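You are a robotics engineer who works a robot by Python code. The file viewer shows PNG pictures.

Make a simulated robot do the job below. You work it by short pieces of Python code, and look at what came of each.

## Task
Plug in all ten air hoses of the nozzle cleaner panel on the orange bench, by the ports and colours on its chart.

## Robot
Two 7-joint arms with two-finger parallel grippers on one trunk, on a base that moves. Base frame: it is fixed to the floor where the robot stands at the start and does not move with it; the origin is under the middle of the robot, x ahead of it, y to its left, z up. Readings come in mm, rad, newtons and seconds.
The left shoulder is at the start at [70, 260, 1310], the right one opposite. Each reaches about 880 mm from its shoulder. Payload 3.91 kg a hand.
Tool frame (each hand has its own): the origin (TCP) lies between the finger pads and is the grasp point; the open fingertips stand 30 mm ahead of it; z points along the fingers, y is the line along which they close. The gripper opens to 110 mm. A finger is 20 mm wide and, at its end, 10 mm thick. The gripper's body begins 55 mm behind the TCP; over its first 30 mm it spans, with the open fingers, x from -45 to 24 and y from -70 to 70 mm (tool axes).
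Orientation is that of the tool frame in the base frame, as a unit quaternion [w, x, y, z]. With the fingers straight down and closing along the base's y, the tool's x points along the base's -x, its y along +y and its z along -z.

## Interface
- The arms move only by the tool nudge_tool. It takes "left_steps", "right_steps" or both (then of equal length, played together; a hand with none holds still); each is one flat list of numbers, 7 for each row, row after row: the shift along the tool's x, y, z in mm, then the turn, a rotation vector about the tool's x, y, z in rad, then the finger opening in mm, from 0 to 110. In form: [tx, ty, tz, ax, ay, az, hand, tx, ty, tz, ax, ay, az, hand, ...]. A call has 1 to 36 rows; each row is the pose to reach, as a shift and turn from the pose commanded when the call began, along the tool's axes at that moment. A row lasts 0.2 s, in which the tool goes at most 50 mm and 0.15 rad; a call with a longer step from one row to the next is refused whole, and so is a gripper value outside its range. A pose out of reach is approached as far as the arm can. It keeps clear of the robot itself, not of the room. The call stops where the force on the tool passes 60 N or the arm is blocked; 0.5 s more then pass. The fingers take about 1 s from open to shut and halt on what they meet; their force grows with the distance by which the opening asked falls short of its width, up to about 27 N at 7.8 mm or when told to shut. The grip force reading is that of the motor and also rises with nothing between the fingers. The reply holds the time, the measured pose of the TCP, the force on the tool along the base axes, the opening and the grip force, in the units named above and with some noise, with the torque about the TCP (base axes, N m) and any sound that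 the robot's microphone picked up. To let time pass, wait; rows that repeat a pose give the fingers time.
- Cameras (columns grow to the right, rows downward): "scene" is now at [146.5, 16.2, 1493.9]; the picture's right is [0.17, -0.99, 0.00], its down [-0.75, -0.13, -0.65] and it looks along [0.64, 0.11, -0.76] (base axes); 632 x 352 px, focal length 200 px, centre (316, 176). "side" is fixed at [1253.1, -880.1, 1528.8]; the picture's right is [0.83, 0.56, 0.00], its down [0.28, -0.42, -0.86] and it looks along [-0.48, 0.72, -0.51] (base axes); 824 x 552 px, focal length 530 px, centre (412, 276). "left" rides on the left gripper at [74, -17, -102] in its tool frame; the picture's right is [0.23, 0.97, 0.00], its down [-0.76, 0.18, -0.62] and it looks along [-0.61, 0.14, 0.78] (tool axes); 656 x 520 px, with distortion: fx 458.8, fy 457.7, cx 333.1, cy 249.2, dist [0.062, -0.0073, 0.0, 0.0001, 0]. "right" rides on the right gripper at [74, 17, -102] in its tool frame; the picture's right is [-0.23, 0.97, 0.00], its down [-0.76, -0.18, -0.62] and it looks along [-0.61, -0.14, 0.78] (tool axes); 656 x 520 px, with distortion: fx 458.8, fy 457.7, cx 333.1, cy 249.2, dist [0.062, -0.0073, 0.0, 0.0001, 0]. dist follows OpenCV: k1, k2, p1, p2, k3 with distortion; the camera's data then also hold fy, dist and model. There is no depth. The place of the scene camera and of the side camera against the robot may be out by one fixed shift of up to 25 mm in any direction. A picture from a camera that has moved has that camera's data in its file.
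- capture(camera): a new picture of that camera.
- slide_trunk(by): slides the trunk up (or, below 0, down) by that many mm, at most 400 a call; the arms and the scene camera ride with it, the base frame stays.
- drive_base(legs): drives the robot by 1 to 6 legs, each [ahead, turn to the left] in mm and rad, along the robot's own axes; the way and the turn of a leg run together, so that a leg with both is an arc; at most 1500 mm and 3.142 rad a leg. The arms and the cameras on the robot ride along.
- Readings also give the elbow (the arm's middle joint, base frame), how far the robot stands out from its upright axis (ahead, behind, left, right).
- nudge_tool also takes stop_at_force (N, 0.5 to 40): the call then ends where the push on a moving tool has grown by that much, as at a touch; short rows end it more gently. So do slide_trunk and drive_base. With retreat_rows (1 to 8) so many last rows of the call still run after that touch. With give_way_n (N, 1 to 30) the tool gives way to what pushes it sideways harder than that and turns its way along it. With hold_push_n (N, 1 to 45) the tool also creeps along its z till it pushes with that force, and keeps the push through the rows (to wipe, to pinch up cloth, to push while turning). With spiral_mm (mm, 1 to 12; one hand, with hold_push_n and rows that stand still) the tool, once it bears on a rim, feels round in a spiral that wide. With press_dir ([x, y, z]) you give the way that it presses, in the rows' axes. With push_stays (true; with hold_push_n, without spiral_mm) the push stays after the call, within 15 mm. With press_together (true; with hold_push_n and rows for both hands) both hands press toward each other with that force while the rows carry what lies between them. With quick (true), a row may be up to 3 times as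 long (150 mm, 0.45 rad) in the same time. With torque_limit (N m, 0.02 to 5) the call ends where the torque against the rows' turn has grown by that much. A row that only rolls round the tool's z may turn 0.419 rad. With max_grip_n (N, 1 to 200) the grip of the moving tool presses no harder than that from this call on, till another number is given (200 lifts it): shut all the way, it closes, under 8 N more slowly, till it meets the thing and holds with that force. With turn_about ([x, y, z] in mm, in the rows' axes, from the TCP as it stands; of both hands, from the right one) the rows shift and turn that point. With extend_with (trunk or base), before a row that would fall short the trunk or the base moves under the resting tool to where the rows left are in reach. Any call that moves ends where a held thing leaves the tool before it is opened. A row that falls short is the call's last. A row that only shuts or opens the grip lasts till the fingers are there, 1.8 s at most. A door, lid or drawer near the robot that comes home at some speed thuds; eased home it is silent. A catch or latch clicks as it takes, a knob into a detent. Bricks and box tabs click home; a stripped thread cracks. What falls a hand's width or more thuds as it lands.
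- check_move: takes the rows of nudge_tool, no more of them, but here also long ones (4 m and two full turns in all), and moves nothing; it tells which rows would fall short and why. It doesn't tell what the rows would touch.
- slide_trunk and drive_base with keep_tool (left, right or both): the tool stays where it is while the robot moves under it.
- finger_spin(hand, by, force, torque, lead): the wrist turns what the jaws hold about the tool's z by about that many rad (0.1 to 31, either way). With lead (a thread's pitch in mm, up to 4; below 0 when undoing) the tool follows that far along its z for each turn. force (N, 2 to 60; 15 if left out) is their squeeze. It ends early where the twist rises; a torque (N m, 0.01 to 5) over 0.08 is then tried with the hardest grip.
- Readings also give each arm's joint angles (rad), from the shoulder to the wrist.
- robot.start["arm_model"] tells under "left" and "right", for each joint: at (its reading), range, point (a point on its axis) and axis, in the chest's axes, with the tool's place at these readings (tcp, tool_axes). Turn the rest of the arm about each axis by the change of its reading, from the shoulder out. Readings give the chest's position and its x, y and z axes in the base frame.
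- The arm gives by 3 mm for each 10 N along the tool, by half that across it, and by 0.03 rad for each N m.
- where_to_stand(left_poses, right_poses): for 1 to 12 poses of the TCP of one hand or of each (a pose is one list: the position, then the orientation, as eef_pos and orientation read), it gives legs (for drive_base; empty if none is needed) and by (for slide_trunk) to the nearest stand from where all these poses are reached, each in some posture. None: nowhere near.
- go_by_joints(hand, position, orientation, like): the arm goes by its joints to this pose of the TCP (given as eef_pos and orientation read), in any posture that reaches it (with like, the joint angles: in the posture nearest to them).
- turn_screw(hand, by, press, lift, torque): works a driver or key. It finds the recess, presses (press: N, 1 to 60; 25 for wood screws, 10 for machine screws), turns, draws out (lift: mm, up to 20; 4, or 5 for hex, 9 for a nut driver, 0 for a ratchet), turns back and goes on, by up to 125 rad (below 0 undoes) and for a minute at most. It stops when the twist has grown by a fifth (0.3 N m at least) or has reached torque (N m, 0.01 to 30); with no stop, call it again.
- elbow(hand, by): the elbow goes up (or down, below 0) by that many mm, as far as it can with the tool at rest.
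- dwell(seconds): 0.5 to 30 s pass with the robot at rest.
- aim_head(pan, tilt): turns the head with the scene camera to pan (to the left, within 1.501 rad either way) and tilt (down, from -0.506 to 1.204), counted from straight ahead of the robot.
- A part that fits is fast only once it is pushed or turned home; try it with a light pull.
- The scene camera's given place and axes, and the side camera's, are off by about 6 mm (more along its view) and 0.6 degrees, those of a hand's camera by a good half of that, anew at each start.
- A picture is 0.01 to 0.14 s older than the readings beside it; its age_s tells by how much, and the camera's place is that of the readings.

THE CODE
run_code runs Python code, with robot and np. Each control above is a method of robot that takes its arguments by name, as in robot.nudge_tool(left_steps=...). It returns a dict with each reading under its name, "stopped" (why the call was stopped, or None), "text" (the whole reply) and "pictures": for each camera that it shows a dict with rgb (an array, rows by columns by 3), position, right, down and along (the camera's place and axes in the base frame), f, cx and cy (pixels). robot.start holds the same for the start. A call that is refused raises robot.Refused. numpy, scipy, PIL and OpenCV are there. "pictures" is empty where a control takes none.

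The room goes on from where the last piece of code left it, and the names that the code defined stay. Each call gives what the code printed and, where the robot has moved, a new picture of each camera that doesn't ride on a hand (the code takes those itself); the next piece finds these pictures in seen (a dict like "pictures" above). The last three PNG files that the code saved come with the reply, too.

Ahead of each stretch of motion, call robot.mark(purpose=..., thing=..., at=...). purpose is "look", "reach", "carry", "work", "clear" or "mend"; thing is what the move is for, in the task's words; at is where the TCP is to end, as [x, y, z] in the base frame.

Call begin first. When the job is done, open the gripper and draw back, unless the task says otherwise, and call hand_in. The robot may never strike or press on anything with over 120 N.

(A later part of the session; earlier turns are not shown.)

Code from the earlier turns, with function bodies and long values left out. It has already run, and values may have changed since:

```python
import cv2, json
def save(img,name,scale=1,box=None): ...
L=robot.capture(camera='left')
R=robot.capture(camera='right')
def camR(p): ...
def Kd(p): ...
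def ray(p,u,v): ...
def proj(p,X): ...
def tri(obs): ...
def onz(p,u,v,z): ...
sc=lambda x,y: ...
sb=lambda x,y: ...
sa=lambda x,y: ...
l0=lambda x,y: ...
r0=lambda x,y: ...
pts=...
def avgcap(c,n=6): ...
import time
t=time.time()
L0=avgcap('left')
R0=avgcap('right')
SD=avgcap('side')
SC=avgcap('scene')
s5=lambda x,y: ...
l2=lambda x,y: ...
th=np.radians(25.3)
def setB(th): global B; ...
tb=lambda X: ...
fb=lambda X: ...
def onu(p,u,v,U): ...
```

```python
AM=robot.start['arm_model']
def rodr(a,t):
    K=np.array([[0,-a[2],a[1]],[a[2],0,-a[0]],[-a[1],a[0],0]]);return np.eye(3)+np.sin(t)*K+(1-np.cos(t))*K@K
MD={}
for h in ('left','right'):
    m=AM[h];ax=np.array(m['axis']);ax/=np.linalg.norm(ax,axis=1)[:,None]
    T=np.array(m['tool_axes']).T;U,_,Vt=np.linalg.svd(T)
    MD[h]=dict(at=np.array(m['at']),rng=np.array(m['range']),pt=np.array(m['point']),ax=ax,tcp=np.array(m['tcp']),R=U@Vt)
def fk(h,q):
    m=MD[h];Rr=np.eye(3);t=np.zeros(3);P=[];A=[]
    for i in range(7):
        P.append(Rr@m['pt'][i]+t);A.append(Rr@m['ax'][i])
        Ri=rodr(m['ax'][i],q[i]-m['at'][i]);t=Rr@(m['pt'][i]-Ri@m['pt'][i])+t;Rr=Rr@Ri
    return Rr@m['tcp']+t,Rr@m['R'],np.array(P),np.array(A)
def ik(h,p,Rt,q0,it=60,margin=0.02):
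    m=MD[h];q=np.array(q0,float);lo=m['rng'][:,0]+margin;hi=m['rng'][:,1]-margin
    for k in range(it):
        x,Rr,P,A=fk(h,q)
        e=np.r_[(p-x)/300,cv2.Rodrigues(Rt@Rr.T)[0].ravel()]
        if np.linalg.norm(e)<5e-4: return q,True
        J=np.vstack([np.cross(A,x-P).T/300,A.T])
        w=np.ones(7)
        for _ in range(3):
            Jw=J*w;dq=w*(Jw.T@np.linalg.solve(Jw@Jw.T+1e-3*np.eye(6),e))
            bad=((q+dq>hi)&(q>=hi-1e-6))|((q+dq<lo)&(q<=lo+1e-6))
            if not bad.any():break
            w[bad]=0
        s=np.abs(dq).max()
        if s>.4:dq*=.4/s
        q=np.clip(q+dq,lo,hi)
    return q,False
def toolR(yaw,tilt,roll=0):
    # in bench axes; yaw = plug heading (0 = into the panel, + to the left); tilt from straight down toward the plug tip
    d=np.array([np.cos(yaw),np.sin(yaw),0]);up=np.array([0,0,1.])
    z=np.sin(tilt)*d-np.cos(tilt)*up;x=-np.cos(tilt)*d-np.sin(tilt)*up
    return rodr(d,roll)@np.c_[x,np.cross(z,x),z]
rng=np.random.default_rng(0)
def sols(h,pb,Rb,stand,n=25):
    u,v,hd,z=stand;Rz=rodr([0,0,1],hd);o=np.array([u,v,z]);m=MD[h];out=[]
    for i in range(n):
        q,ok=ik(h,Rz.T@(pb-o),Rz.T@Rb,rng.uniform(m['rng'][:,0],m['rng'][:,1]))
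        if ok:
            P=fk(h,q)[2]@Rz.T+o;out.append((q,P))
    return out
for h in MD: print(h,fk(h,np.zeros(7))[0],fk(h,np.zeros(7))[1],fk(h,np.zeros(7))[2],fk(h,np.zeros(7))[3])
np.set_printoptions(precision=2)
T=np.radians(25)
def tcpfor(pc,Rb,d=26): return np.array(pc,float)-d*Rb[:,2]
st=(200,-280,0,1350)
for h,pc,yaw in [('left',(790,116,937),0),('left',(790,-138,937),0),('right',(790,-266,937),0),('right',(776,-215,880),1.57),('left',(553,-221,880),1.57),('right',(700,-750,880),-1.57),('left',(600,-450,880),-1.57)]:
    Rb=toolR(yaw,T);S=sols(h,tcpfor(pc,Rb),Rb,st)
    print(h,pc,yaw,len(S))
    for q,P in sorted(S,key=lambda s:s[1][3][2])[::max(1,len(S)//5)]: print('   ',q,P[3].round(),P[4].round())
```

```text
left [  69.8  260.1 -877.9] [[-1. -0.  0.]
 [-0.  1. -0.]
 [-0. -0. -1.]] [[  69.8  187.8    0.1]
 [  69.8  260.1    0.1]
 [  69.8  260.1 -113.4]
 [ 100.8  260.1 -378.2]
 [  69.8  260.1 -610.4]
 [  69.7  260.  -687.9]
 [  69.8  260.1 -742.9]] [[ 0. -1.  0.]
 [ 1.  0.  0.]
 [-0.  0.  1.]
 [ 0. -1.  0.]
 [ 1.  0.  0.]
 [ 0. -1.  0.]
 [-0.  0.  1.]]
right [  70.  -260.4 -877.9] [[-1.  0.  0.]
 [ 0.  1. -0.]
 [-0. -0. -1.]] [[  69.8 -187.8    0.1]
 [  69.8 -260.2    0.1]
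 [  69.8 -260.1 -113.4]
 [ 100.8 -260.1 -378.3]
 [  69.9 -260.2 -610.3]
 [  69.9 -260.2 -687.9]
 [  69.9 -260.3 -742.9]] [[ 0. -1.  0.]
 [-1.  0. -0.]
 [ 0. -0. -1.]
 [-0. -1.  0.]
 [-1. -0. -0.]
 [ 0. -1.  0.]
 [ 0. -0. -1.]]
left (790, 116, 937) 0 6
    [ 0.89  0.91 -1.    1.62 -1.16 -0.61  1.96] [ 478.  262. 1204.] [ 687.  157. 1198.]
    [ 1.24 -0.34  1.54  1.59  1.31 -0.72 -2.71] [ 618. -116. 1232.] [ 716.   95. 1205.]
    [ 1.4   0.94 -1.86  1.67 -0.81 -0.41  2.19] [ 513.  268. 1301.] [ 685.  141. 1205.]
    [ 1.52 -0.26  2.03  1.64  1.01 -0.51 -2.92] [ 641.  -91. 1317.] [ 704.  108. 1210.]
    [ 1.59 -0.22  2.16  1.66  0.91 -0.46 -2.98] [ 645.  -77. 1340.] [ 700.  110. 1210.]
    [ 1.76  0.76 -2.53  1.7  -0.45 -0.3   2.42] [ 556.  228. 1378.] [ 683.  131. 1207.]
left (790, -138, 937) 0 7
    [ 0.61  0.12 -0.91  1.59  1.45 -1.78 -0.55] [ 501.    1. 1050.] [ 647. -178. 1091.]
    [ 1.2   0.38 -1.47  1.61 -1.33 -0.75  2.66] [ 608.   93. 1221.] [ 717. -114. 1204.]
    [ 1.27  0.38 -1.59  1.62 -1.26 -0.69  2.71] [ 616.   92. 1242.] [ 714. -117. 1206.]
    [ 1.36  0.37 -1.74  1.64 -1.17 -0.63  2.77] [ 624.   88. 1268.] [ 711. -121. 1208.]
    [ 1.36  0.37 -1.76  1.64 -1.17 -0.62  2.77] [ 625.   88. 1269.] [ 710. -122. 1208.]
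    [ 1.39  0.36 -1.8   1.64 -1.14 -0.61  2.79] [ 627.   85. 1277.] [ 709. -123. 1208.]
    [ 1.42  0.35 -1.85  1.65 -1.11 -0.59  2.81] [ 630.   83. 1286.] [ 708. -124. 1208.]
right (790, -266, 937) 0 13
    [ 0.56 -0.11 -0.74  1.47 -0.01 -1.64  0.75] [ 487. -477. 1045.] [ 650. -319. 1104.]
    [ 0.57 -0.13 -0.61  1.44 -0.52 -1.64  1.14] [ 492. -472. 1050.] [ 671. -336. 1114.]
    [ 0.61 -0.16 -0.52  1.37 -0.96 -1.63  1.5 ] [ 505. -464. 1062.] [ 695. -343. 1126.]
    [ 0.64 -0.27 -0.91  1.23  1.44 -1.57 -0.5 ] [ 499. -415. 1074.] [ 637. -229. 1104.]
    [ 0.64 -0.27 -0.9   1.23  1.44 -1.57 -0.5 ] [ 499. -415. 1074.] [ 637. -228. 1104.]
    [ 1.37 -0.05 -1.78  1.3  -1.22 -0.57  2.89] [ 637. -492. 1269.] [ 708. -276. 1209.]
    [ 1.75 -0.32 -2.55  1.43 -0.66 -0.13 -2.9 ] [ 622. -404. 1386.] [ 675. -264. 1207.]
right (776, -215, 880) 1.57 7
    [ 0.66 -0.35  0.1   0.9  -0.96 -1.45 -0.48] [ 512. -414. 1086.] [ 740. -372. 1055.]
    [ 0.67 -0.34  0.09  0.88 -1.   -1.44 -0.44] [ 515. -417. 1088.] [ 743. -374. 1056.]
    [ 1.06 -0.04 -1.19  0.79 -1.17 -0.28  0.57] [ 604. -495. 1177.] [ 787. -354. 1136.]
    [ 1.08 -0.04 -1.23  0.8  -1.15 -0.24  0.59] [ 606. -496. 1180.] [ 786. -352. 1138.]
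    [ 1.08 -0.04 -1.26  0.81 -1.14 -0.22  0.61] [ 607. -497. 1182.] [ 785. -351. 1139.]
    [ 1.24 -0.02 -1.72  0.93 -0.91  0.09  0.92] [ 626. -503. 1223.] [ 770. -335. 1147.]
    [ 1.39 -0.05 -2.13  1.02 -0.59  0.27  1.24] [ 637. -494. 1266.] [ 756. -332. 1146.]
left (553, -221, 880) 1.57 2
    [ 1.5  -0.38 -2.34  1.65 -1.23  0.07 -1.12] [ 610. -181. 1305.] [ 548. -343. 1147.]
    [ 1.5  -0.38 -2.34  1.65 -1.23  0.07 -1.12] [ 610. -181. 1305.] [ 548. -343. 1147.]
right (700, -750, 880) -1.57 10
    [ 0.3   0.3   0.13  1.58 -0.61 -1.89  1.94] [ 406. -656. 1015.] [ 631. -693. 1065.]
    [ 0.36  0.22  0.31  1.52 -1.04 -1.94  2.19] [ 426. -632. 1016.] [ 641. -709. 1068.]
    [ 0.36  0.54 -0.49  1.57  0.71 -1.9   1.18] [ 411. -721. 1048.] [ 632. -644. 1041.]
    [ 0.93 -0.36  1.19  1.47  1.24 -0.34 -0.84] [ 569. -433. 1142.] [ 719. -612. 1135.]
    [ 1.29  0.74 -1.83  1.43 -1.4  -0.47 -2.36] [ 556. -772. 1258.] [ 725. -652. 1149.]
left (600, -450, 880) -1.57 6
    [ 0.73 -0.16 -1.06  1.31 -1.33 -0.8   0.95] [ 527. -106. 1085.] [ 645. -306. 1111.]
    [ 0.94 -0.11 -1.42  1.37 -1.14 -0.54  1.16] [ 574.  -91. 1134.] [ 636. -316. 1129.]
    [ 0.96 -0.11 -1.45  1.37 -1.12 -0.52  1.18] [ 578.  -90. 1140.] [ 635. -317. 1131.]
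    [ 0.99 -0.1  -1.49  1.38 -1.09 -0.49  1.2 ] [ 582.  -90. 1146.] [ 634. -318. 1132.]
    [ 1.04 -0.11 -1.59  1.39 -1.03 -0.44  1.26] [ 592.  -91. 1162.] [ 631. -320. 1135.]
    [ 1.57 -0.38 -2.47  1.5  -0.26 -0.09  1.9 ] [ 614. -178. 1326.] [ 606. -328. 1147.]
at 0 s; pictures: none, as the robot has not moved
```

```python
r=robot.check_move(left_steps=[0,0,100,0,0,0,60, -100,-100,150,0,0,0,60, -500,0,200,0,0,0,60])
print(r)
def ony(p,u,v,Y):
    o,r=ray(p,u,v);return o+r*(Y-o[1])/r[1]
s25=lambda x,y:(SD,x/2.5-.3,y/2.5-.3)
for n,q,Y in [('chest TFR',(374,82),-188),('chest BFR',(443,386),-188),('chest BBR',(329,357),-188),('chest BFL',(706,305),188),('col top FR',(440,545),-100),('col top BR',(372,520),-100),('col top FL',(579,490),100),('col bot FR',(533,965),-100),('col bot BR',(477,927),-100),('col FL low',(641,845),100)]:
    print(n,ony(*s25(*q),Y))
save(SD['rgb'],'a.png',8,(390,0,480,90))
save(SD['rgb'],'b.png',8,(190,0,300,100))
save(SC['rgb'],'c.png',4,(390,0,632,180))
```

```text
{'stopped': None, 'text': 'left hand would fall short: row 3 (row 3: joint 3 at its end (1 is at the shoulder); short by 416.0 mm and 0.0 rad; no clear posture reaches the last pose from here; it does with the base 450.0 mm ahead and 0.0 to the left; with extend_with the robot looks for a place from which the rows are in reach)', 'left hand would fall short': 'row 3 (row 3: joint 3 at its end (1 is at the shoulder); short by 416.0 mm and 0.0 rad; no clear posture reaches the last pose from here; it does with the base 450.0 mm ahead and 0.0 to the left; with extend_with the robot looks for a place from which the rows are in reach)', 'pictures': {}}
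chest TFR [ 140.92 -188.   1406.16]
chest BFR [ 139.27 -188.   1150.01]
chest BBR [ -43.93 -188.   1147.08]
chest BFL [  91.87  188.   1137.5 ]
col top FR [ -80.75 -100.    901.98]
col top BR [-212.  -100.   901.6]
col top FL [-82.06 100.   901.79]
col bot FR [-108.07 -100.    252.07]
col bot BR [-228.6 -100.   263.8]
col FL low [-90.6  100.   343.28]
at 0 s; pictures: scene, side, a.png, b.png, c.png
```

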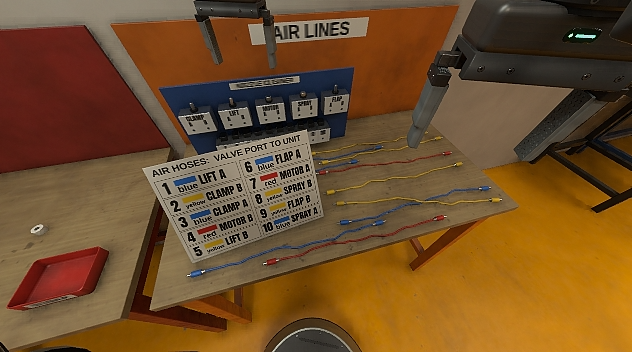

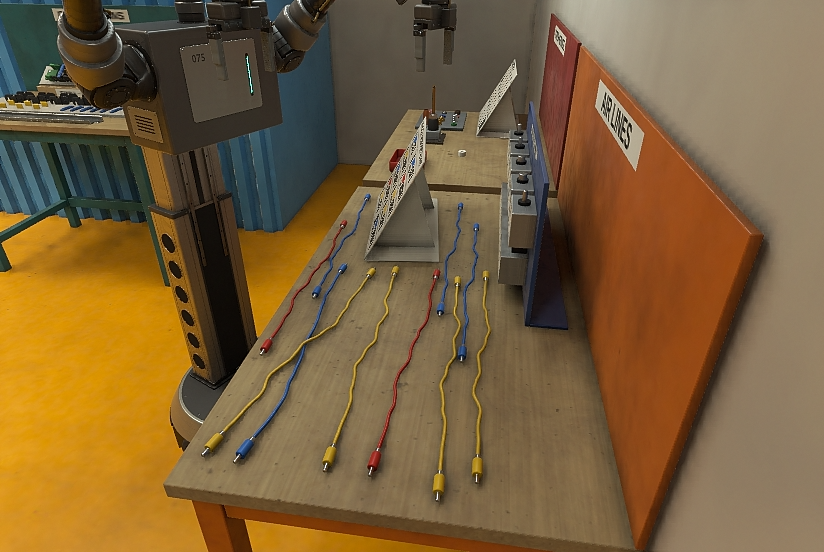

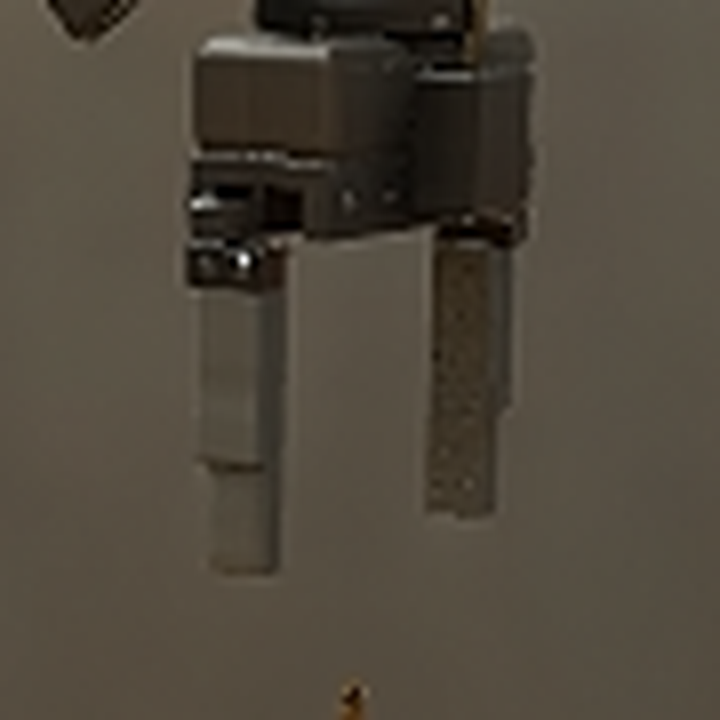

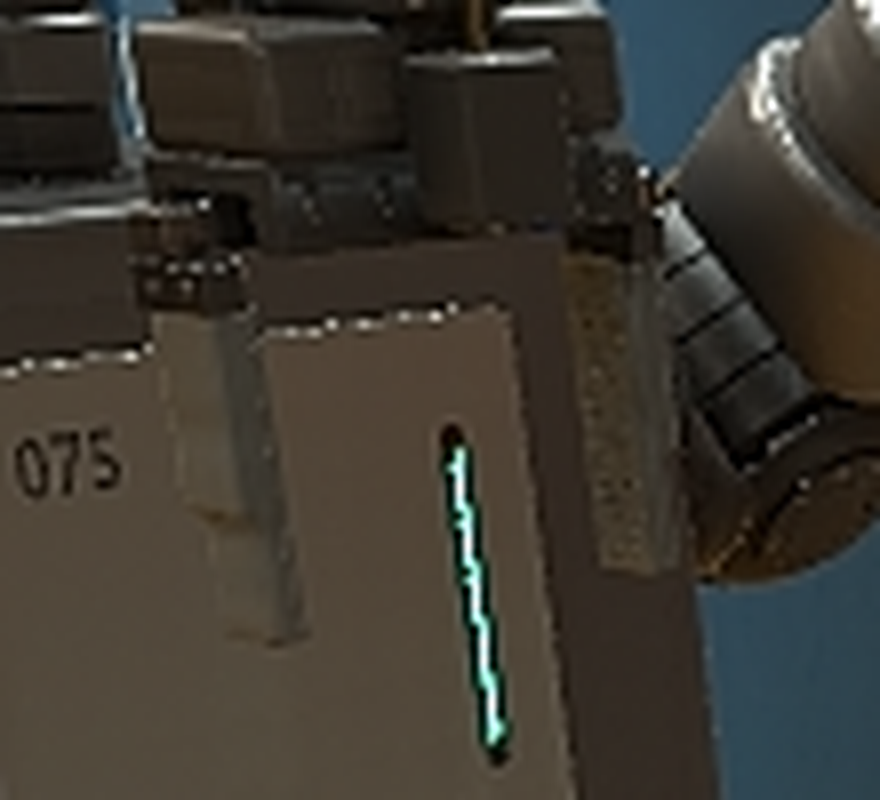

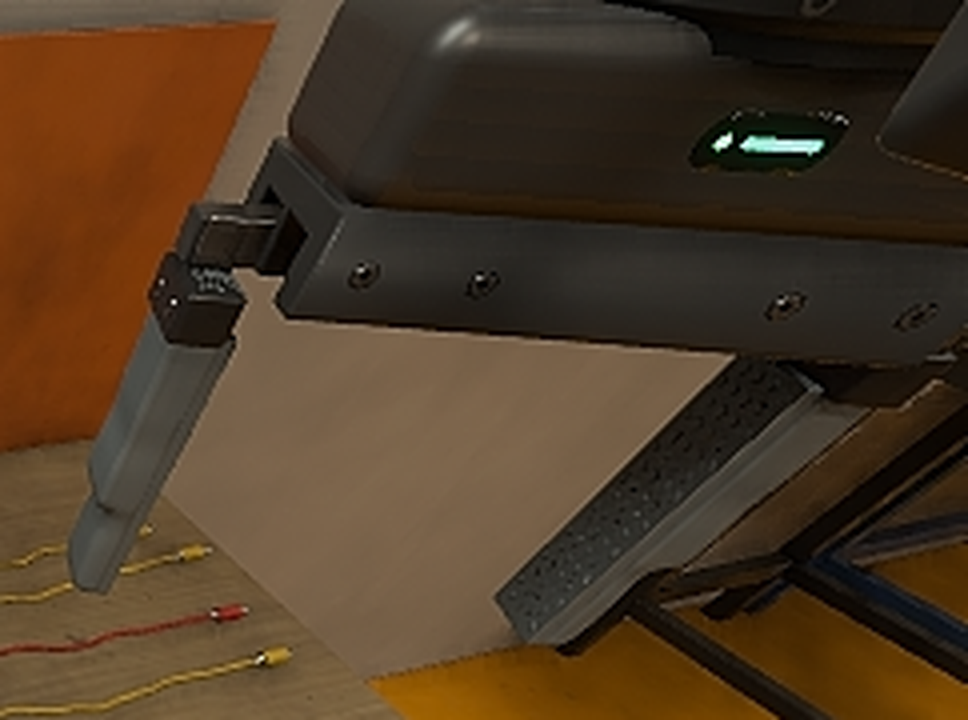

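```python
def Rx(a):
    c,s=np.cos(a),np.sin(a);o=np.zeros_like(c);i=o+1
    return np.stack([np.stack([i,o,o],-1),np.stack([o,c,-s],-1),np.stack([o,s,c],-1)],-2)
def Ry(a):
    c,s=np.cos(a),np.sin(a);o=np.zeros_like(c);i=o+1
    return np.stack([np.stack([c,o,s],-1),np.stack([o,i,o],-1),np.stack([-s,o,c],-1)],-2)
def Rz(a):
    c,s=np.cos(a),np.sin(a);o=np.zeros_like(c);i=o+1
    return np.stack([np.stack([c,-s,o],-1),np.stack([s,c,o],-1),np.stack([o,o,i],-1)],-2)
RT0=np.diag([-1.,1,-1]);RNG=MD['left']['rng']
SG={'left':1,'right':-1}
def fk2(h,q):
    s=SG[h];q=np.asarray(q,float);S=np.array([69.9,260.2*s,0])
    R3=Ry(-q[...,0])@Rx(s*q[...,1])@Rz(s*q[...,2]);E=S+R3@np.array([31,0,-378.2])
    R4=R3@Ry(-q[...,3]);W5=E+R4@np.array([-31,0,-232.2]);R5=R4@Rx(s*q[...,4]);W6=W5+R5@np.array([0,0,-77.5])
    R7=R5@Ry(-q[...,5])@Rz(s*q[...,6]);X=W6+R7@np.array([0,0,-190.])
    return np.stack([S+0*E,E,W5,W6,X],-2),R7@RT0
G6=np.linspace(-2.0,2.0,81);G7=np.linspace(-3.0,3.0,101)
La=np.hypot(31,378.2);Lb=np.hypot(31,232.2);off=np.arctan2(31,378.2)+np.arctan2(31,232.2)
def _res(h,p,Rt,q6,q7):
    s=SG[h];S=np.array([69.9,260.2*s,0]);R7=Rt@RT0;W6=p-190*Rt[:,2]
    R5=R7@Rz(-s*q7)@Ry(q6);W5=W6+77.5*R5[...,:,2];d=S-W5;n2=(d*d).sum(-1)
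    c=(n2-La**2-Lb**2)/(2*La*Lb);q4=np.arccos(np.clip(c,-1,1))+off
    gx=31-31*np.cos(q4)+378.2*np.sin(q4);gz=232.2+31*np.sin(q4)+378.2*np.cos(q4)
    d5=np.einsum('...ij,...i->...j',R5,d)
    f=d5[...,0]-gx;f=np.where(np.abs(c)>1,np.nan,f)
    return f,R5,q4,d5,gz
_A6,_A7=np.meshgrid(G6,G7,indexing='ij')
def manifold(h,p,Rt):
    s=SG[h];f=_res(h,p,Rt,_A6,_A7)[0]
    i,j=np.nonzero(f[:-1]*f[1:]<0);t=f[i,j]/(f[i,j]-f[i+1,j]);a6=G6[i]+t*(G6[1]-G6[0]);a7=G7[j]
    i,j=np.nonzero(f[:,:-1]*f[:,1:]<0);t=f[i,j]/(f[i,j]-f[i,j+1]);a6=np.r_[a6,G6[i]];a7=np.r_[a7,G7[j]+t*(G7[1]-G7[0])]
    if len(a6)==0:return np.zeros((0,7))
    f,R5,q4,d5,gz=_res(h,p,Rt,a6,a7);sg=np.sign(gz)
    q5=s*np.arctan2(d5[:,1]*sg,d5[:,2]*sg);R3=R5@Rx(-s*q5)@Ry(q4)
    # R3=Ry(a)Rx(b)Rz(c)
    b=np.arcsin(np.clip(-R3[:,1,2],-1,1));a=np.arctan2(R3[:,0,2],R3[:,2,2]);c=np.arctan2(R3[:,1,0],R3[:,1,1])
    w=lambda x:(x+np.pi)%(2*np.pi)-np.pi
    Q=np.vstack([np.c_[-a,s*b,s*c,q4,q5,a6,a7],np.c_[w(-a+np.pi),w(s*(np.pi-b)),w(s*c+np.pi),q4,q5,a6,a7]])
    ok=((Q>=RNG[:,0])&(Q<=RNG[:,1])).all(1)
    return Q[ok]
def jmargin(Q): return np.minimum(Q-RNG[:,0],RNG[:,1]-Q).min(-1)
def boxd(P,lo,hi):
    d=np.maximum(np.array(lo)-P,P-np.array(hi));return np.linalg.norm(np.maximum(d,0),axis=-1)+np.minimum(d.max(-1),0)
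CH_O=np.array([466,-168,872.]);_e=np.array([-46,420,0.]);_e/=np.linalg.norm(_e);_n=np.array([_e[1],-_e[0],0])
CH_R=np.array([_n,_e,[0,0,1.]]);_sl=np.arctan2(265,150)
def chartd(P):
    Y=(P-CH_O)@CH_R.T
    a=Y[...,0]*np.cos(_sl)+Y[...,2]*np.sin(_sl);b=-Y[...,0]*np.sin(_sl)+Y[...,2]*np.cos(_sl)
    d1=boxd(np.stack([a,Y[...,1],b],-1),[0,0,-3],[306,424,3])
    d2=boxd(Y,[0,0,-5],[186,424,6]);d3=boxd(Y,[100,70,0],[160,355,150])
    return np.minimum(np.minimum(d1,d2),d3)
def paneld(P):
    return np.min([boxd(P,[803,-297,912],[860,144,985]),boxd(P,[815,-365,1036],[860,220,1112]),boxd(P,[826,-335,1112],[850,190,1145]),boxd(P,[852,-400,872],[864,257,1195]),boxd(P,[985,-900,872],[1020,345,1420])],0)
def envd(P): return np.minimum(np.minimum(chartd(P),paneld(P)),P[...,2]-872)
_t=np.linspace(0,1,7)[:,None]
def armclear(Pb):
    seg=lambda i:Pb[...,i,None,:]*(1-_t)+Pb[...,i+1,None,:]*_t
    return np.minimum(np.minimum(envd(seg(0)).min(-1)-65,envd(seg(1)).min(-1)-55),envd(seg(2)).min(-1)-45)
def solve(h,pb,Rb,st):
    Z=Rz(np.float64(st[2]));o=np.array([st[0],st[1],st[3]],float)
    Q=manifold(h,Z.T@(pb-o),Z.T@Rb)
    if len(Q)==0:return Q,np.zeros((0,5,3)),np.zeros(0)
    P=fk2(h,Q)[0]@Z.T+o
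    return Q,P,armclear(P)
def best(h,pc,yaw,st,tilt=T,roll=0):
    Rb=toolR(yaw,tilt,roll);Q,P,C=solve(h,tcpfor(pc,Rb),Rb,st)
    if len(Q)==0:return -9,None,None,None
    sco=np.minimum(jmargin(Q),C/100);i=sco.argmax();return sco[i],Q[i],P[i],C[i]
print(fk2('left',AM['left']['at'])[0],fk2('right',AM['right']['at'])[0])
H=np.pi/2
tasksL=[((790,116,937),0),((790,-10,937),0),((790,-138,937),0),((800,190,1058),0),((800,-50,1058),0),((679,215,880),H),((742,47,880),H),((554,-221,880),H),((423,-229,880),H),((640,-225,880),H),((683,-369,880),-H),((600,-550,880),-H),((358,25,880),H),((382,234,880),H)]
tasksR=[((790,-266,937),0),((790,-138,937),0),((790,-10,937),0),((800,-341,1058),0),((800,-96,1058),0),((776,-215,880),H),((554,-221,880),H),((423,-229,880),H),((750,-790,880),-H),((550,-790,880),-H),((600,-550,880),-H),((392,-339,880),-H),((353,-548,880),-H)]
t=time.time()
for st in [(u,v,hd,z) for u in (150,230,310) for v in (-330,-230,-130) for hd in (-.4,0,.4) for z in (1330,1420)]:
    a=[best('left',*x,st)[0] for x in tasksL];b=[best('right',*x,st)[0] for x in tasksR]
    f=lambda v:''.join('.' if x<0 else str(min(9,int(x*10))) for x in v)
    print(st,f(a),f(b))
print(time.time()-t)
```

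```text
[[ 69.9  260.2    0.  ]
 [343.38 314.22 257.47]
 [544.61 194.65 266.79]
 [584.68 241.81 220.14]
 [584.71 241.81  30.14]] [[  69.9  -260.2     0.  ]
 [ 305.7  -367.05  277.45]
 [ 308.16 -132.91  284.5 ]
 [ 366.37 -123.51  234.21]
 [ 366.28 -123.41   44.21]]
(150, -330, -0.4, 1330) 55272422.145.3 ......01.20.0
(150, -330, -0.4, 1420) 55384422123524 .......2.32.0
(150, -330, 0, 1330) 44354221012102 2..1..43321.0
(150, -330, 0, 1420) 54365221012014 2..2..44632.0
(150, -330, 0.4, 1330) 33254.......02 23.11.425300.
(150, -330, 0.4, 1420) 23144..1....14 53.12.7554210
(150, -230, -0.4, 1330) 530613221233.0 ...0..23.22..
(150, -230, -0.4, 1420) 65351422124303 ...0..24.52.0
(150, -230, 0, 1330) 5434222...1.01 21.1..634210.
(150, -230, 0, 1420) 55353320.11..3 41.30.6564200
(150, -230, 0.4, 1330) 32052.......01 22101.30651..
(150, -230, 0.4, 1420) 32.52.......02 43312.5365211
(150, -130, -0.4, 1330) 30040211013.0. 1..2..44.420.
(150, -130, -0.4, 1420) 63240321012..2 0..2..46.7402
(150, -130, 0, 1330) 4324121......0 32031.51652.0
(150, -130, 0, 1420) 653523......01 53.42.74.6203
(150, -130, 0.4, 1330) 31.4.........1 21111...553.0
(150, -130, 0.4, 1420) 20.4.........1 53221.52764.2
(230, -330, -0.4, 1330) 53051310.145.2 ......02320..
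(230, -330, -0.4, 1420) 55372511014523 ......12420..
(230, -330, 0, 1330) 55142211.131.. 2..1..42211..
(230, -330, 0, 1420) 55363311013124 2..1..44321..
(230, -330, 0.4, 1330) 4435412...0..1 32032.3.41...
(230, -330, 0.4, 1420) 44365110.10.14 33031.6444100
(230, -230, -0.4, 1330) 30130402.232.0 0..2..33521..
(230, -230, -0.4, 1420) 54040412025202 0..2..34442.0
(230, -230, 0, 1330) 5203.21...2..0 21.00.41331..
(230, -230, 0, 1420) 6535131...2..3 42.10.64541.1
(230, -230, 0.4, 1330) 5415320......0 231.3.10430..
(230, -230, 0.4, 1420) 542632.0.....3 33313.4365202
(230, -130, -0.4, 1330) 113..210.150.. 2..3..52422.0
(230, -130, -0.4, 1420) 50132310.14..1 30.4..55.62.2
(230, -130, 0, 1330) 3013022...0... 22001.30551..
(230, -130, 0, 1420) 53240220....02 53111.5375202
(230, -130, 0.4, 1330) 52.412........ 123.2.0.541.0
(230, -130, 0.4, 1420) 52.512.......1 43203.32763.2
(310, -330, -0.4, 1330) 3104.4....1202 ...0..12210..
(310, -330, -0.4, 1420) 530505.1.22322 0..0..23420..
(310, -330, 0, 1330) 4305.200.140.1 10.2..33110..
(310, -330, 0, 1420) 65260400.141.4 30.2..45331..
(310, -330, 0.4, 1330) 5525221...1..1 11011.2.200..
(310, -330, 0.4, 1420) 5535331..01.14 23001.54431..
(310, -230, -0.4, 1330) 1001..00.212.0 1..0..3.311..
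(310, -230, -0.4, 1420) 32220301.22202 2..2..44631.1
(310, -230, 0, 1330) 3.23.11...3... 21.20.2033...
(310, -230, 0, 1420) 5314020...3..2 32.11.53451.0
(310, -230, 0.4, 1330) 5314021......0 021.2.00530..
(310, -230, 0.4, 1420) 6525231..0...3 32202.33442.2
(310, -130, -0.4, 1330) 001..100.03... 20.1..30531..
(310, -130, -0.4, 1420) 22201100.03..2 31.2..63752.2
(310, -130, 0, 1330) 012.302...0... 120.2.1.45...
(310, -130, 0, 1420) 4012221...0... 43102.42662.2
(310, -130, 0.4, 1330) 310302........ 0.2.....430.0
(310, -130, 0.4, 1420) 530402.......1 32201.22653.3
9.255742311477661
at 0 s; pictures: none, as the robot has not moved
```

```python
VP=[116-42.4*i for i in range(10)]
UP=dict(zip(['CLAMP A','CLAMP B','LIFT A','LIFT B','MOTOR A','MOTOR B','SPRAY A','SPRAY B','FLAP A','FLAP B'],[190,145,70,24,-50,-96,-172,-219,-295,-341]))
V=lambda i:((790,VP[i-1],937),0);U=lambda n:((801,UP[n],1058),0);Pk=lambda u,v,s:((u,v,880),s*H)
jobs=[(Pk(742,47,1),V(3)),(Pk(679,215,1),V(1)),(Pk(554,-221,1),V(2)),(Pk(570,-430,-1),U('CLAMP B')),(Pk(736,-500,-1),U('CLAMP A')),(Pk(640,-225,1),V(4)),(Pk(683,-369,-1),U('LIFT A')),
(Pk(497,-239,1),V(5)),(Pk(480,-500,-1),U('LIFT B')),(Pk(423,-229,1),V(6)),(Pk(358,25,1),V(7)),(Pk(353,-548,-1),U('MOTOR A')),(Pk(712,-247,1),V(8)),(Pk(625,-540,-1),U('MOTOR B')),(Pk(382,234,1),V(10)),
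(Pk(775,-790,-1),V(9)),(Pk(776,-420,1),U('FLAP B')),(Pk(392,-339,-1),U('SPRAY A')),(Pk(720,-720,-1),U('SPRAY B')),(Pk(430,-520,-1),U('FLAP A'))]
f=lambda x:'.' if x<0 else str(min(9,int(x*10)))
t=time.time()
for st in [(u,v,hd,1425) for u in (130,200,270) for v in (-450,-380,-310) for hd in (-.6,-.3,0,.3)]:
    print(st,'L',' '.join(f(best('left',*a,st)[0])+f(best('left',*b,st)[0]) for a,b in jobs),' R',' '.join(f(best('right',*a,st)[0])+f(best('right',*b,st)[0]) for a,b in jobs[11:]))
print(time.time()-t)
```

```text
(130, -450, -0.6, 1425) L 24 23 24 37 27 34 47 13 47 13 43 37 34 76 55 .5 22 25 63 42  R .. .. .. .. .. .. .. .. 0.
(130, -450, -0.3, 1425) L 24 14 24 37 47 24 36 14 46 13 43 56 23 65 65 .5 32 34 .3 42  R .. .. .. .. .. .. .. .. ..
(130, -450, 0, 1425) L 14 .5 25 46 16 24 36 24 66 13 33 46 33 35 66 .5 .3 45 .4 53  R 0. .. 1. .. 5. .0 .. 4. 0.
(130, -450, 0.3, 1425) L .1 .. 1. 3. .. 22 15 12 36 13 32 36 .3 .5 62 .3 .1 64 .4 32  R 1. 3. 2. .2 40 73 .. 31 12
(130, -380, -0.6, 1425) L 24 34 24 47 37 24 47 14 47 14 33 55 24 75 54 .5 31 23 32 51  R .. .. .. .. .. .. .. .. 0.
(130, -380, -0.3, 1425) L 25 24 24 36 47 24 36 24 46 14 33 55 24 54 54 .5 .2 33 .2 42  R 0. .. 1. .. .. .. .. .. 0.
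(130, -380, 0, 1425) L 24 14 24 46 .6 24 26 14 46 13 23 35 23 15 55 .5 .3 54 .3 43  R 0. .. 2. .. 5. 22 .. 4. 11
(130, -380, 0.3, 1425) L .3 .. 12 15 .4 13 .6 03 16 03 23 15 .2 .5 51 .2 .0 63 .2 11  R 0. 51 2. .4 53 72 02 32 12
(130, -310, -0.6, 1425) L 25 45 24 47 37 25 46 24 55 14 23 54 24 73 42 .3 31 32 .2 51  R 0. .. .. .. .. .. 0. .. 0.
(130, -310, -0.3, 1425) L 25 35 25 35 36 24 35 24 45 14 23 34 24 43 53 .4 .2 42 .1 41  R 0. .. 2. .. .. .. .. .. 1.
(130, -310, 0, 1425) L 25 24 15 36 .6 14 25 04 25 04 13 15 13 .4 44 .5 .2 53 .3 23  R 0. 2. 2. .2 40 33 .. 50 12
(130, -310, 0.3, 1425) L .3 .3 13 .6 .5 .3 .6 03 .5 .3 02 04 .1 .3 3. .0 .. 42 .1 ..  R 00 54 21 .5 65 72 13 42 02
(200, -450, -0.6, 1425) L 14 34 14 26 27 24 46 14 36 .4 13 44 24 64 44 44 20 22 71 30  R .. .. .. .. .. .. .. .. ..
(200, -450, -0.3, 1425) L 24 34 14 38 29 24 48 04 46 04 33 55 24 65 54 .5 21 23 21 41  R .. .. 1. .. 2. .. .. 3. ..
(200, -450, 0, 1425) L 24 24 14 36 46 24 36 14 36 03 33 45 23 45 65 .5 .2 34 .3 42  R .. .. 1. .. 4. 31 .. 2. 00
(200, -450, 0.3, 1425) L 13 .4 13 46 .5 14 26 14 36 13 33 36 23 15 64 .4 .2 45 .4 33  R 0. 40 2. .3 31 71 .0 21 12
(200, -380, -0.6, 1425) L 05 45 15 36 16 24 55 13 45 .4 23 53 24 62 41 .3 21 20 50 40  R .. .. 0. .. .. .. .. .. ..
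(200, -380, -0.3, 1425) L 25 45 15 38 38 24 45 14 45 04 23 54 24 63 42 .3 21 21 .0 41  R .. .. 1. .. 3. .. .. 4. ..
(200, -380, 0, 1425) L 15 35 15 36 26 24 26 14 35 04 23 35 14 24 64 .4 .2 32 .2 42  R .. 2. 2. .1 4. 52 .. 2. 11
(200, -380, 0.3, 1425) L 04 04 04 26 .6 14 16 04 26 .3 23 25 03 .5 53 .3 .1 54 .3 22  R 0. 42 20 .4 33 71 .2 32 11
(200, -310, -0.6, 1425) L 03 56 25 55 26 25 44 24 53 14 23 42 22 71 31 .0 22 20 11 51  R .. .. 1. .. .. .. .. .. 0.
(200, -310, -0.3, 1425) L 25 46 25 35 37 25 45 14 45 14 03 32 23 41 41 .2 .1 3. .0 41  R 0. .. 1. .. .. 01 .. 5. 0.
(200, -310, 0, 1425) L 15 35 15 36 .6 15 25 04 25 04 13 13 14 03 43 .4 .2 41 .1 21  R .. 40 2. .3 62 72 .0 31 02
(200, -310, 0.3, 1425) L 04 14 04 16 .6 14 06 .4 05 .4 13 05 .3 .4 41 .2 .. 43 .2 00  R 00 44 21 .4 44 81 01 32 .1
(270, -450, -0.6, 1425) L 05 45 15 26 26 14 45 .4 34 14 33 43 13 3. 43 53 20 20 40 30  R .. .. 0. .. 0. .. .. 1. ..
(270, -450, -0.3, 1425) L 04 43 14 37 17 14 46 .4 45 .4 33 53 24 52 42 .4 22 2. 3. 41  R .. .. 0. .. 4. 0. .. 2. ..
(270, -450, 0, 1425) L 24 44 04 26 26 14 35 04 26 .4 33 55 24 44 63 .4 11 22 .1 41  R .. 1. 1. .0 3. 51 .. 2. .0
(270, -450, 0.3, 1425) L 24 14 14 26 16 14 26 14 36 .3 33 45 13 25 65 .5 .2 34 .3 42  R .. 31 2. .3 32 73 .0 21 02
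(270, -380, -0.6, 1425) L .5 45 15 25 06 14 34 12 43 .3 03 51 13 21 31 11 20 20 50 40  R .. .. 1. .. .. .. .. 2. ..
(270, -380, -0.3, 1425) L 05 45 15 46 17 15 44 04 53 04 23 42 23 5. 30 .0 12 2. 01 52  R .. .. 0. .. 4. 20 .. 2. ..
(270, -380, 0, 1425) L 05 35 15 36 26 25 35 04 35 04 13 44 13 22 52 .3 .1 30 .0 41  R .. 3. 1. .2 30 61 .. 20 01
(270, -380, 0.3, 1425) L 15 25 04 26 .6 04 25 .4 25 .4 23 35 14 04 64 .4 .1 43 .2 21  R .. 32 10 .3 33 72 .1 22 03
(270, -310, -0.6, 1425) L .2 55 14 24 25 12 32 13 41 13 32 30 20 30 12 .2 20 30 20 4.  R .. .. 1. .. .. .. .. 3. ..
(270, -310, -0.3, 1425) L 05 56 15 44 25 14 43 14 42 03 21 3. 20 4. 22 .1 12 30 .0 33  R .. 1. 1. .0 6. 31 .. 3. 00
(270, -310, 0, 1425) L 05 36 05 26 16 15 45 .4 24 .4 03 21 02 10 41 .1 .1 40 .1 22  R .. 41 1. .3 42 71 .0 31 01
(270, -310, 0.3, 1425) L 15 35 .5 16 .6 05 15 .4 15 .4 13 13 04 .3 42 .3 .0 42 .1 11  R 01 23 11 .3 43 82 .2 33 .3
20.80342698097229
at 0 s; pictures: none, as the robot has not moved
```

```python
T=np.radians(20)
def show(pc,yaw,st,h='left',n=7,tilt=None):
    Rb=toolR(yaw,T if tilt is None else tilt);Q,P,C=solve(h,tcpfor(pc,Rb),Rb,st)
    print(pc,round(yaw,2),len(Q))
    o=np.argsort(Q[:,2])
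    for i in o[np.linspace(0,len(o)-1,n).astype(int)] if len(o) else []: print('    ',Q[i],P[i,1].round(),'m%.2f c%.0f'%(jmargin(Q[i]),C[i]))
st=(160,-450,-.44,1425)
for a,b in [jobs[0],jobs[2],jobs[4],jobs[10],jobs[19]]:
    show(*a,st);show(*b,st)
```

```text
(742, 47, 880) 1.57 143
     [ 1.38  1.09 -2.56  1.31 -0.66 -0.09 -2.34] [ 638.  -25. 1363.] m0.00 c25
     [ 0.22  1.09 -0.45  1.15 -1.24 -0.7  -3.  ] [ 535.   24. 1248.] m0.00 c22
     [ 0.07  0.43  0.5   1.31  0.62 -1.55  0.84] [ 454. -112. 1090.] m0.45 c-53
     [ 0.32  0.35  0.63  1.13  1.31 -1.31  0.  ] [ 518. -167. 1102.] m0.16 c-56
     [ 0.38  0.33  0.73  1.11  1.34 -1.21 -0.12] [ 531. -182. 1107.] m0.13 c-48
     [ 0.82  0.22  1.54  1.19  1.14 -0.51 -0.72] [ 622. -256. 1178.] m0.33 c-1
     [ 1.37  0.5   2.54  1.35  0.34  0.02 -1.5 ] [ 700. -198. 1335.] m0.03 c28
(790, 31.200000000000003, 937) 0 140
     [ 1.49  1.45 -2.41  1.47 -0.34 -0.1   2.06] [ 550.   67. 1396.] m0.15 c58
     [-0.21  0.94  0.45  1.34 -1.17 -0.6   1.32] [ 452.   46. 1211.] m0.30 c9
     [ 0.45  0.32  1.04  1.34  1.15 -1.54 -1.8 ] [ 547. -184. 1117.] m0.32 c-58
     [ 0.19  0.52  1.15  1.25 -1.45 -1.3   0.72] [ 488.  -82. 1119.] m0.01 c-52
     [ 0.7   0.35  1.31  1.25  1.45 -1.25 -2.39] [ 609. -199. 1167.] m0.01 c-15
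     [ 0.8   0.36  1.45  1.25  1.43 -1.11 -2.52] [ 629. -205. 1189.] m0.03 c9
     [ 1.59  0.77  2.54  1.44  0.69 -0.22  2.88] [ 686. -104. 1403.] m0.03 c58
(554, -221, 880) 1.57 20
     [ 1.32  0.53 -2.54  2.04 -0.98 -0.53 -1.2 ] [ 697. -220. 1317.] m0.02 c96
     [ 1.13  0.7  -2.16  2.02 -1.28 -0.6  -1.27] [ 673. -157. 1278.] m0.18 c61
     [-0.12  0.66 -0.72  2.05  0.84 -1.95  1.98] [ 412.  -42. 1114.] m0.06 c51
     [-0.26  0.5  -0.38  2.06  0.39 -1.92  2.1 ] [ 353.  -64. 1092.] m0.09 c57
     [-0.32  0.24  0.01  2.06 -0.23 -1.92  2.28] [ 295. -127. 1066.] m0.09 c52
     [-0.25 -0.02  0.37  2.05 -0.83 -1.95  2.45] [ 276. -213. 1051.] m0.06 c41
     [ 1.3  -0.4   2.53  2.06  0.31 -0.45 -0.84] [ 583. -505. 1307.] m0.01 c96
(790, 73.6, 937) 0 144
     [ 1.56  1.46 -2.56  1.36 -0.27  0.02  2.04] [ 547.   69. 1398.] m0.01 c58
     [-0.26  1.02  0.42  1.22 -1.09 -0.46  1.26] [ 455.   62. 1237.] m0.38 c21
     [ 0.11  0.64  1.09  1.13 -1.34 -1.15  0.66] [ 479.  -40. 1140.] m0.12 c-46
     [ 0.19  0.57  1.23  1.14 -1.31 -1.3   0.49] [ 491.  -66. 1129.] m0.16 c-55
     [ 0.36  0.35  1.36  1.35 -0.41 -1.56 -0.54] [ 516. -155. 1104.] m0.45 c-53
     [ 0.84  0.47  1.55  1.13  1.34 -1.05 -2.52] [ 636. -167. 1209.] m0.13 c9
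     [ 1.54  0.86  2.54  1.31  0.73 -0.14  2.88] [ 672.  -74. 1393.] m0.03 c58
(736, -500, 880) -1.57 108
     [ 1.45  0.38 -2.55  1.44 -0.19 -0.    1.56] [ 705. -281. 1355.] m0.01 c42
     [ 0.86  0.57 -1.26  1.34 -0.99 -0.34  0.9 ] [ 645. -191. 1215.] m0.48 c17
     [ 0.52  0.31 -0.33  1.22 -1.38 -0.85  0.47] [ 565. -234. 1124.] m0.09 c-2
     [ 0.47 -0.26  0.25  1.26  1.26 -1.56 -2.52] [ 470. -408. 1111.] m0.14 c55
     [ 0.56 -0.31  0.41  1.19  1.45 -1.44 -2.82] [ 486. -431. 1132.] m0.01 c55
     [ 0.37 -0.23  0.56  1.37 -0.83 -1.61 -0.78] [ 449. -374. 1087.] m0.18 c55
     [ 1.45 -0.24  2.56  1.38  0.8  -0.2   2.34] [ 633. -468. 1354.] m0.01 c39
(801, 190, 1058) 0 208
     [ 2.85  1.85 -2.56  0.86 -1.27 -0.24  1.08] [ 490.   89. 1333.] m0.01 c96
     [-0.36  1.78 -0.72  1.17 -0.2   0.42  2.04] [ 532.   76. 1473.] m0.78 c96
     [ 0.03  1.13  0.91  0.73 -1.44 -0.78  0.78] [ 505.   64. 1285.] m0.03 c96
     [ 0.81  0.86  1.16  0.74  1.43 -1.37 -2.34] [ 620.  -43. 1278.] m0.03 c73
     [ 0.47  0.7   1.42  1.14 -0.45 -1.72 -0.6 ] [ 562.  -56. 1187.] m0.28 c-3
     [ 1.28  0.93  1.75  0.79  1.38 -0.5  -2.81] [ 645.  -36. 1361.] m0.09 c96
     [ 2.63  1.31  2.44  1.17 -0.05  0.43  2.16] [ 545.   66. 1481.] m0.13 c96
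(358, 25, 880) 1.57 86
     [ 0.46  1.35 -2.35  2.12  0.18 -1.04 -2.64] [ 514.   73. 1321.] m0.22 c112
     [-0.8  -0.04  1.03  2.09 -1.16 -1.22  2.34] [ 103. -124. 1149.] m0.31 c138
     [ 0.01 -0.32  1.58  2.1   0.95 -1.38 -0.54] [ 300. -327. 1056.] m0.08 c96
     [ 0.08 -0.26  1.64  2.09  1.18 -1.37 -0.84] [ 331. -319. 1053.] m0.14 c83
     [-0.09 -0.39  1.77  2.12 -0.43 -1.39  0.72] [ 248. -333. 1066.] m0.01 c129
     [ 2.7   1.75  1.86  2.12  0.04 -1.03 -2.76] [ 460.  102. 1335.] m0.24 c131
     [ 0.7   0.31  2.52  2.1   1.   -1.17 -1.86] [ 581. -215. 1138.] m0.04 c3
(790, -138.39999999999998, 937) 0 78
     [ 1.58  1.17 -2.5   1.75 -0.44 -0.42  2.46] [ 629.   -6. 1401.] m0.07 c54
     [ 0.17  1.13 -0.44  1.69 -1.03 -0.65  2.04] [ 529.   36. 1258.] m0.43 c40
     [ 0.23  0.19  0.43  1.65  1.32 -1.65 -1.32] [ 473. -215. 1073.] m0.14 c5
     [ 0.2   0.06  0.71  1.76  0.32 -1.61 -0.6 ] [ 439. -247. 1060.] m0.40 c-11
     [ 0.29  0.03  1.06  1.72 -0.82 -1.62  0.18] [ 462. -263. 1068.] m0.39 c-41
     [ 1.04 -0.05  1.63  1.65  1.32 -0.85 -2.6 ] [ 633. -373. 1230.] m0.15 c46
     [ 1.5   0.2   2.35  1.73  0.77 -0.52 -3.  ] [ 705. -311. 1378.] m0.00 c53
(430, -520, 880) -1.57 53
     [ 1.25  0.08 -2.51  2.07 -0.37 -0.9   1.98] [ 657. -382. 1280.] m0.06 c148
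     [ 0.75  0.42 -1.73  2.05 -0.91 -0.99  1.62] [ 606. -232. 1160.] m0.47 c18
     [ 0.19  0.34 -0.9   2.02 -1.4  -1.15  1.29] [ 456. -189. 1070.] m0.06 c42
     [-0.34 -0.09 -0.6   2.05  0.88 -1.49 -1.5 ] [ 221. -247. 1063.] m0.31 c126
     [-0.43 -0.14 -0.38  2.07  0.15 -1.48 -1.02] [ 190. -249. 1074.] m0.26 c137
     [-0.42 -0.25 -0.1   2.06 -0.68 -1.49 -0.48] [ 183. -279. 1078.] m0.15 c139
     [-0.33 -0.36  0.15  2.02 -1.4  -1.52  0.  ] [ 201. -326. 1079.] m0.04 c134
(801, -295, 1058) 0 23
     [ 1.81  0.89 -2.32  1.96 -0.95 -0.41  3.  ] [ 683. -101. 1466.] m0.00 c96
     [ 1.43  1.   -1.69  1.93 -1.29 -0.5   2.91] [ 669.  -69. 1388.] m0.09 c96
     [ 0.29  0.42 -0.14  1.98  0.68 -2.   -0.06] [ 513. -164. 1100.] m0.01 c3
     [ 0.3   0.12  0.29  2.   -0.06 -1.97  0.18] [ 481. -255. 1075.] m0.04 c63
     [ 0.41 -0.08  0.62  1.98 -0.61 -1.99  0.36] [ 485. -330. 1087.] m0.02 c85
     [ 1.68 -0.32  2.1   1.96  0.92 -0.4  -2.69] [ 626. -485. 1451.] m0.08 c96
     [ 1.92 -0.1   2.53  1.99  0.49 -0.33 -2.82] [ 655. -419. 1529.] m0.03 c96
at 0 s; pictures: none, as the robot has not moved
```

```python
def bestf(h,pc,yaw,st):
    Rb=toolR(yaw,T);Q,P,C=solve(h,tcpfor(pc,Rb),Rb,st)
    if len(Q)==0:return -9,None
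    ok=(Q[:,2]<0.6)&(Q[:,6]>-0.6)&(Q[:,4]<0.3)&(Q[:,1]<1.5)
    sco=np.where(ok,np.minimum(jmargin(Q),C/100),-9);i=sco.argmax();return sco[i],Q[i]
jR=[(Pk(742,47,1),V(3)),(Pk(679,215,1),V(1)),(Pk(554,-221,1),V(2)),(Pk(640,-225,1),V(4)),(Pk(497,-239,1),V(5)),(Pk(423,-229,1),V(6)),(Pk(358,25,1),V(7)),(Pk(712,-247,1),V(8)),(Pk(382,234,1),V(10)),(Pk(776,-420,1),U('FLAP B'))]
jL=[(Pk(570,-430,-1),U('CLAMP B')),(Pk(736,-500,-1),U('CLAMP A')),(Pk(683,-369,-1),U('LIFT A')),(Pk(480,-500,-1),U('LIFT B')),(Pk(353,-548,-1),U('MOTOR A')),(Pk(625,-540,-1),U('MOTOR B')),(Pk(775,-790,-1),V(9)),(Pk(392,-339,-1),U('SPRAY A')),(Pk(720,-720,-1),U('SPRAY B')),(Pk(430,-520,-1),U('FLAP A'))]
for st in [(u,v,hd,1425) for u in (100,200,300) for v in (-300,-200,-100) for hd in (.3,.7,1.1,1.5)]:
    print(st,'R',' '.join(f(bestf('right',*a,st)[0])+f(bestf('right',*b,st)[0]) for a,b in jR))
for st in [(u,v,hd,1425) for u in (100,200) for v in (-450,-330,-200) for hd in (-.3,-.7,-1.1,-1.5)]:
    print(st,'L',' '.join(f(bestf('left',*a,st)[0])+f(bestf('left',*b,st)[0]) for a,b in jL))
```

```text
(100, -300, 0.3, 1425) R .. .. 7. 6. 6. 6. 02 53 .5 72
(100, -300, 0.7, 1425) R .1 .. 6. 74 44 34 45 44 .4 70
(100, -300, 1.1, 1425) R 22 .4 43 51 30 22 53 43 42 4.
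(100, -300, 1.5, 1425) R 20 41 01 00 00 11 41 .2 6. ..
(100, -200, 0.3, 1425) R .. .. 7. 7. 52 44 35 55 .5 63
(100, -200, 0.7, 1425) R 23 .3 54 72 32 22 44 54 24 72
(100, -200, 1.1, 1425) R 20 41 31 50 30 21 41 42 64 1.
(100, -200, 1.5, 1425) R 20 50 .0 .1 .2 .0 2. .. 4. ..
(100, -100, 0.3, 1425) R 13 .. 60 74 54 34 54 55 05 64
(100, -100, 0.7, 1425) R 22 33 42 72 32 22 43 53 45 73
(100, -100, 1.1, 1425) R 20 50 00 11 .2 .3 24 13 4. 3.
(100, -100, 1.5, 1425) R 12 51 .1 .. .. .. .. .. 3. ..
(200, -300, 0.3, 1425) R .. .. 6. 6. 50 52 03 43 .4 70
(200, -300, 0.7, 1425) R 23 .. 42 52 32 33 23 23 .3 7.
(200, -300, 1.1, 1425) R 1. 51 2. 30 21 22 52 22 23 1.
(200, -300, 1.5, 1425) R 0. 5. 0. 1. 0. 0. 0. .. 4. ..
(200, -200, 0.3, 1425) R 11 .. 5. 72 43 33 34 43 .3 70
(200, -200, 0.7, 1425) R 20 32 31 4. 20 22 52 33 03 7.
(200, -200, 1.1, 1425) R 0. 5. 2. 3. 0. 0. 01 31 42 ..
(200, -200, 1.5, 1425) R .. 5. .. .. .. .. .0 .. 2. ..
(200, -100, 0.3, 1425) R 22 .1 43 61 31 21 53 43 03 72
(200, -100, 0.7, 1425) R 1. 5. 3. 4. 2. 1. 40 42 23 7.
(200, -100, 1.1, 1425) R .. 4. .. 0. .. .. .1 .2 3. ..
(200, -100, 1.5, 1425) R 0. 3. .. .. .. .. .. .. .. ..
(300, -300, 0.3, 1425) R .. .. 5. 60 41 42 03 22 .2 7.
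(300, -300, 0.7, 1425) R 22 .1 32 42 32 32 11 01 .2 5.
(300, -300, 1.1, 1425) R 11 52 22 21 .1 31 01 02 0. 0.
(300, -300, 1.5, 1425) R .1 41 01 01 .1 02 .. 0. 3. ..
(300, -200, 0.3, 1425) R 21 .. 30 41 22 .2 22 22 .3 7.
(300, -200, 0.7, 1425) R 02 30 21 32 21 21 22 12 .2 5.
(300, -200, 1.1, 1425) R .1 31 .1 11 01 02 .. 21 1. ..
(300, -200, 1.5, 1425) R .2 21 .1 .0 .. .. .. .1 1. ..
(300, -100, 0.3, 1425) R 1. 11 2. 4. 20 .2 52 23 03 7.
(300, -100, 0.7, 1425) R .1 4. .1 31 .1 01 .2 22 00 2.
(300, -100, 1.1, 1425) R .2 11 .1 .1 .. .. .. .1 1. ..
(300, -100, 1.5, 1425) R .. 1. .. .. .. .0 .. .. .. ..
(100, -450, -0.3, 1425) L 56 55 45 55 55 75 .5 35 .4 53
(100, -450, -0.7, 1425) L 5. 33 5. 4. 3. 7. .5 22 72 32
(100, -450, -1.1, 1425) L 4. 3. 1. 2. 2. 5. 8. .. 8. 2.
(100, -450, -1.5, 1425) L .. .. .. 0. .. 1. 9. .. 8. 0.
(100, -330, -0.3, 1425) L 55 15 45 55 35 34 .4 33 .2 42
(100, -330, -0.7, 1425) L 5. 4. 5. 6. 52 72 .4 22 .1 60
(100, -330, -1.1, 1425) L 4. 3. 6. 3. 4. 7. .3 .. 8. 3.
(100, -330, -1.5, 1425) L 1. 2. .. 2. 2. 5. 9. .. 9. 2.
(100, -200, -0.3, 1425) L 35 .5 35 14 03 .2 .4 42 .2 13
(100, -200, -0.7, 1425) L 5. 5. 52 63 32 61 .2 30 .. 50
(100, -200, -1.1, 1425) L 6. 3. 6. 6. 5. 8. .2 2. .. 6.
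(100, -200, -1.5, 1425) L 4. 3. 2. 4. 4. 7. .. .. 8. 4.
(200, -450, -0.3, 1425) L 34 34 54 44 54 64 .4 23 12 40
(200, -450, -0.7, 1425) L 3. 1. 5. 3. 4. 5. 54 .. 6. 3.
(200, -450, -1.1, 1425) L 2. 1. 2. .. 3. 3. 7. .. 5. 1.
(200, -450, -1.5, 1425) L .. .. .. 0. 1. 1. 8. .. 6. 0.
(200, -330, -0.3, 1425) L 54 44 54 34 33 42 .2 30 .. 30
(200, -330, -0.7, 1425) L 4. 2. 4. 5. 3. 5. .1 1. 4. 5.
(200, -330, -1.1, 1425) L 2. 0. 4. 3. 4. 3. 72 0. 6. 3.
(200, -330, -1.5, 1425) L 1. 1. .. .. 3. 3. 9. 0. 8. 2.
(200, -200, -0.3, 1425) L 34 .4 43 11 .0 0. .1 4. .. 0.
(200, -200, -0.7, 1425) L 6. 3. 4. 4. 2. 5. .. 4. .. 3.
(200, -200, -1.1, 1425) L 3. 2. 3. 6. 3. 5. .. 3. 6. 5.
(200, -200, -1.5, 1425) L 2. 1. 3. 3. 5. 5. 7. 2. 7. 3.
at 0 s; pictures: none, as the robot has not moved
```

```python
r1R=[Pk(742,47,1),V(3),Pk(679,215,1),V(1),Pk(554,-221,1),V(2),Pk(640,-225,1),V(4),Pk(712,-247,1),V(5)]
r1L=[Pk(725,-610,-1),U('LIFT B'),Pk(560,-470,-1),U('CLAMP B'),Pk(683,-369,-1),U('LIFT A'),Pk(736,-500,-1),U('CLAMP A')]
res=[]
for u in (60,110,160,210):
  for v in (-380,-320,-260,-200):
    row=[]
    for h,tk,hds,zs in (('right',r1R,(.7,.85,1.0,1.15),(1425,1360)),('left',r1L,(-.6,-.45,-.3),(1425,1360))):
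        bb=None
        for hd in hds:
            for z in zs:
                s=[bestf(h,*a,(u,v,hd,z))[0] for a in tk];k=min(s)+.05*np.mean(s)
                if bb is None or k>bb[0]:bb=(k,hd,z,''.join(map(f,s)))
        row.append(bb[1:])
    print(u,v,row)
```

```text
60 -380 [(1.15, 1360, '22..325141'), (-0.6, 1425, '54645455')]
60 -320 [(1.15, 1360, '21.3325040'), (-0.45, 1425, '.5654526')]
60 -260 [(1.15, 1425, '2214436252'), (-0.6, 1425, '.5644444')]
60 -200 [(1.0, 1425, '2223436252'), (-0.6, 1360, '.2514231')]
110 -380 [(1.15, 1360, '21.2224031'), (-0.45, 1425, '35645444')]
110 -320 [(1.15, 1425, '22.4435140'), (-0.45, 1360, '23514252')]
110 -260 [(1.0, 1425, '2114425140'), (-0.45, 1425, '.4554534')]
110 -200 [(0.85, 1425, '2123426141'), (-0.45, 1360, '.3434312')]
160 -380 [(1.15, 1360, '2..3113021'), (-0.3, 1360, '33434343')]
160 -320 [(1.15, 1425, '2033314.21'), (-0.3, 1360, '03534343')]
160 -260 [(0.85, 1425, '21.4325031'), (-0.45, 1425, '.3535443')]
160 -200 [(0.7, 1425, '2114325030'), (-0.45, 1425, '.2445313')]
210 -380 [(1.15, 1425, '21.3324212'), (-0.3, 1425, '34545434')]
210 -320 [(1.0, 1425, '2113314112'), (-0.3, 1360, '13515242')]
210 -260 [(0.85, 1425, '1033314021'), (-0.3, 1425, '.3345424')]
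210 -200 [(0.7, 1425, '1.32314.21'), (-0.45, 1425, '.1315221')]
at 0 s; pictures: none, as the robot has not moved
```

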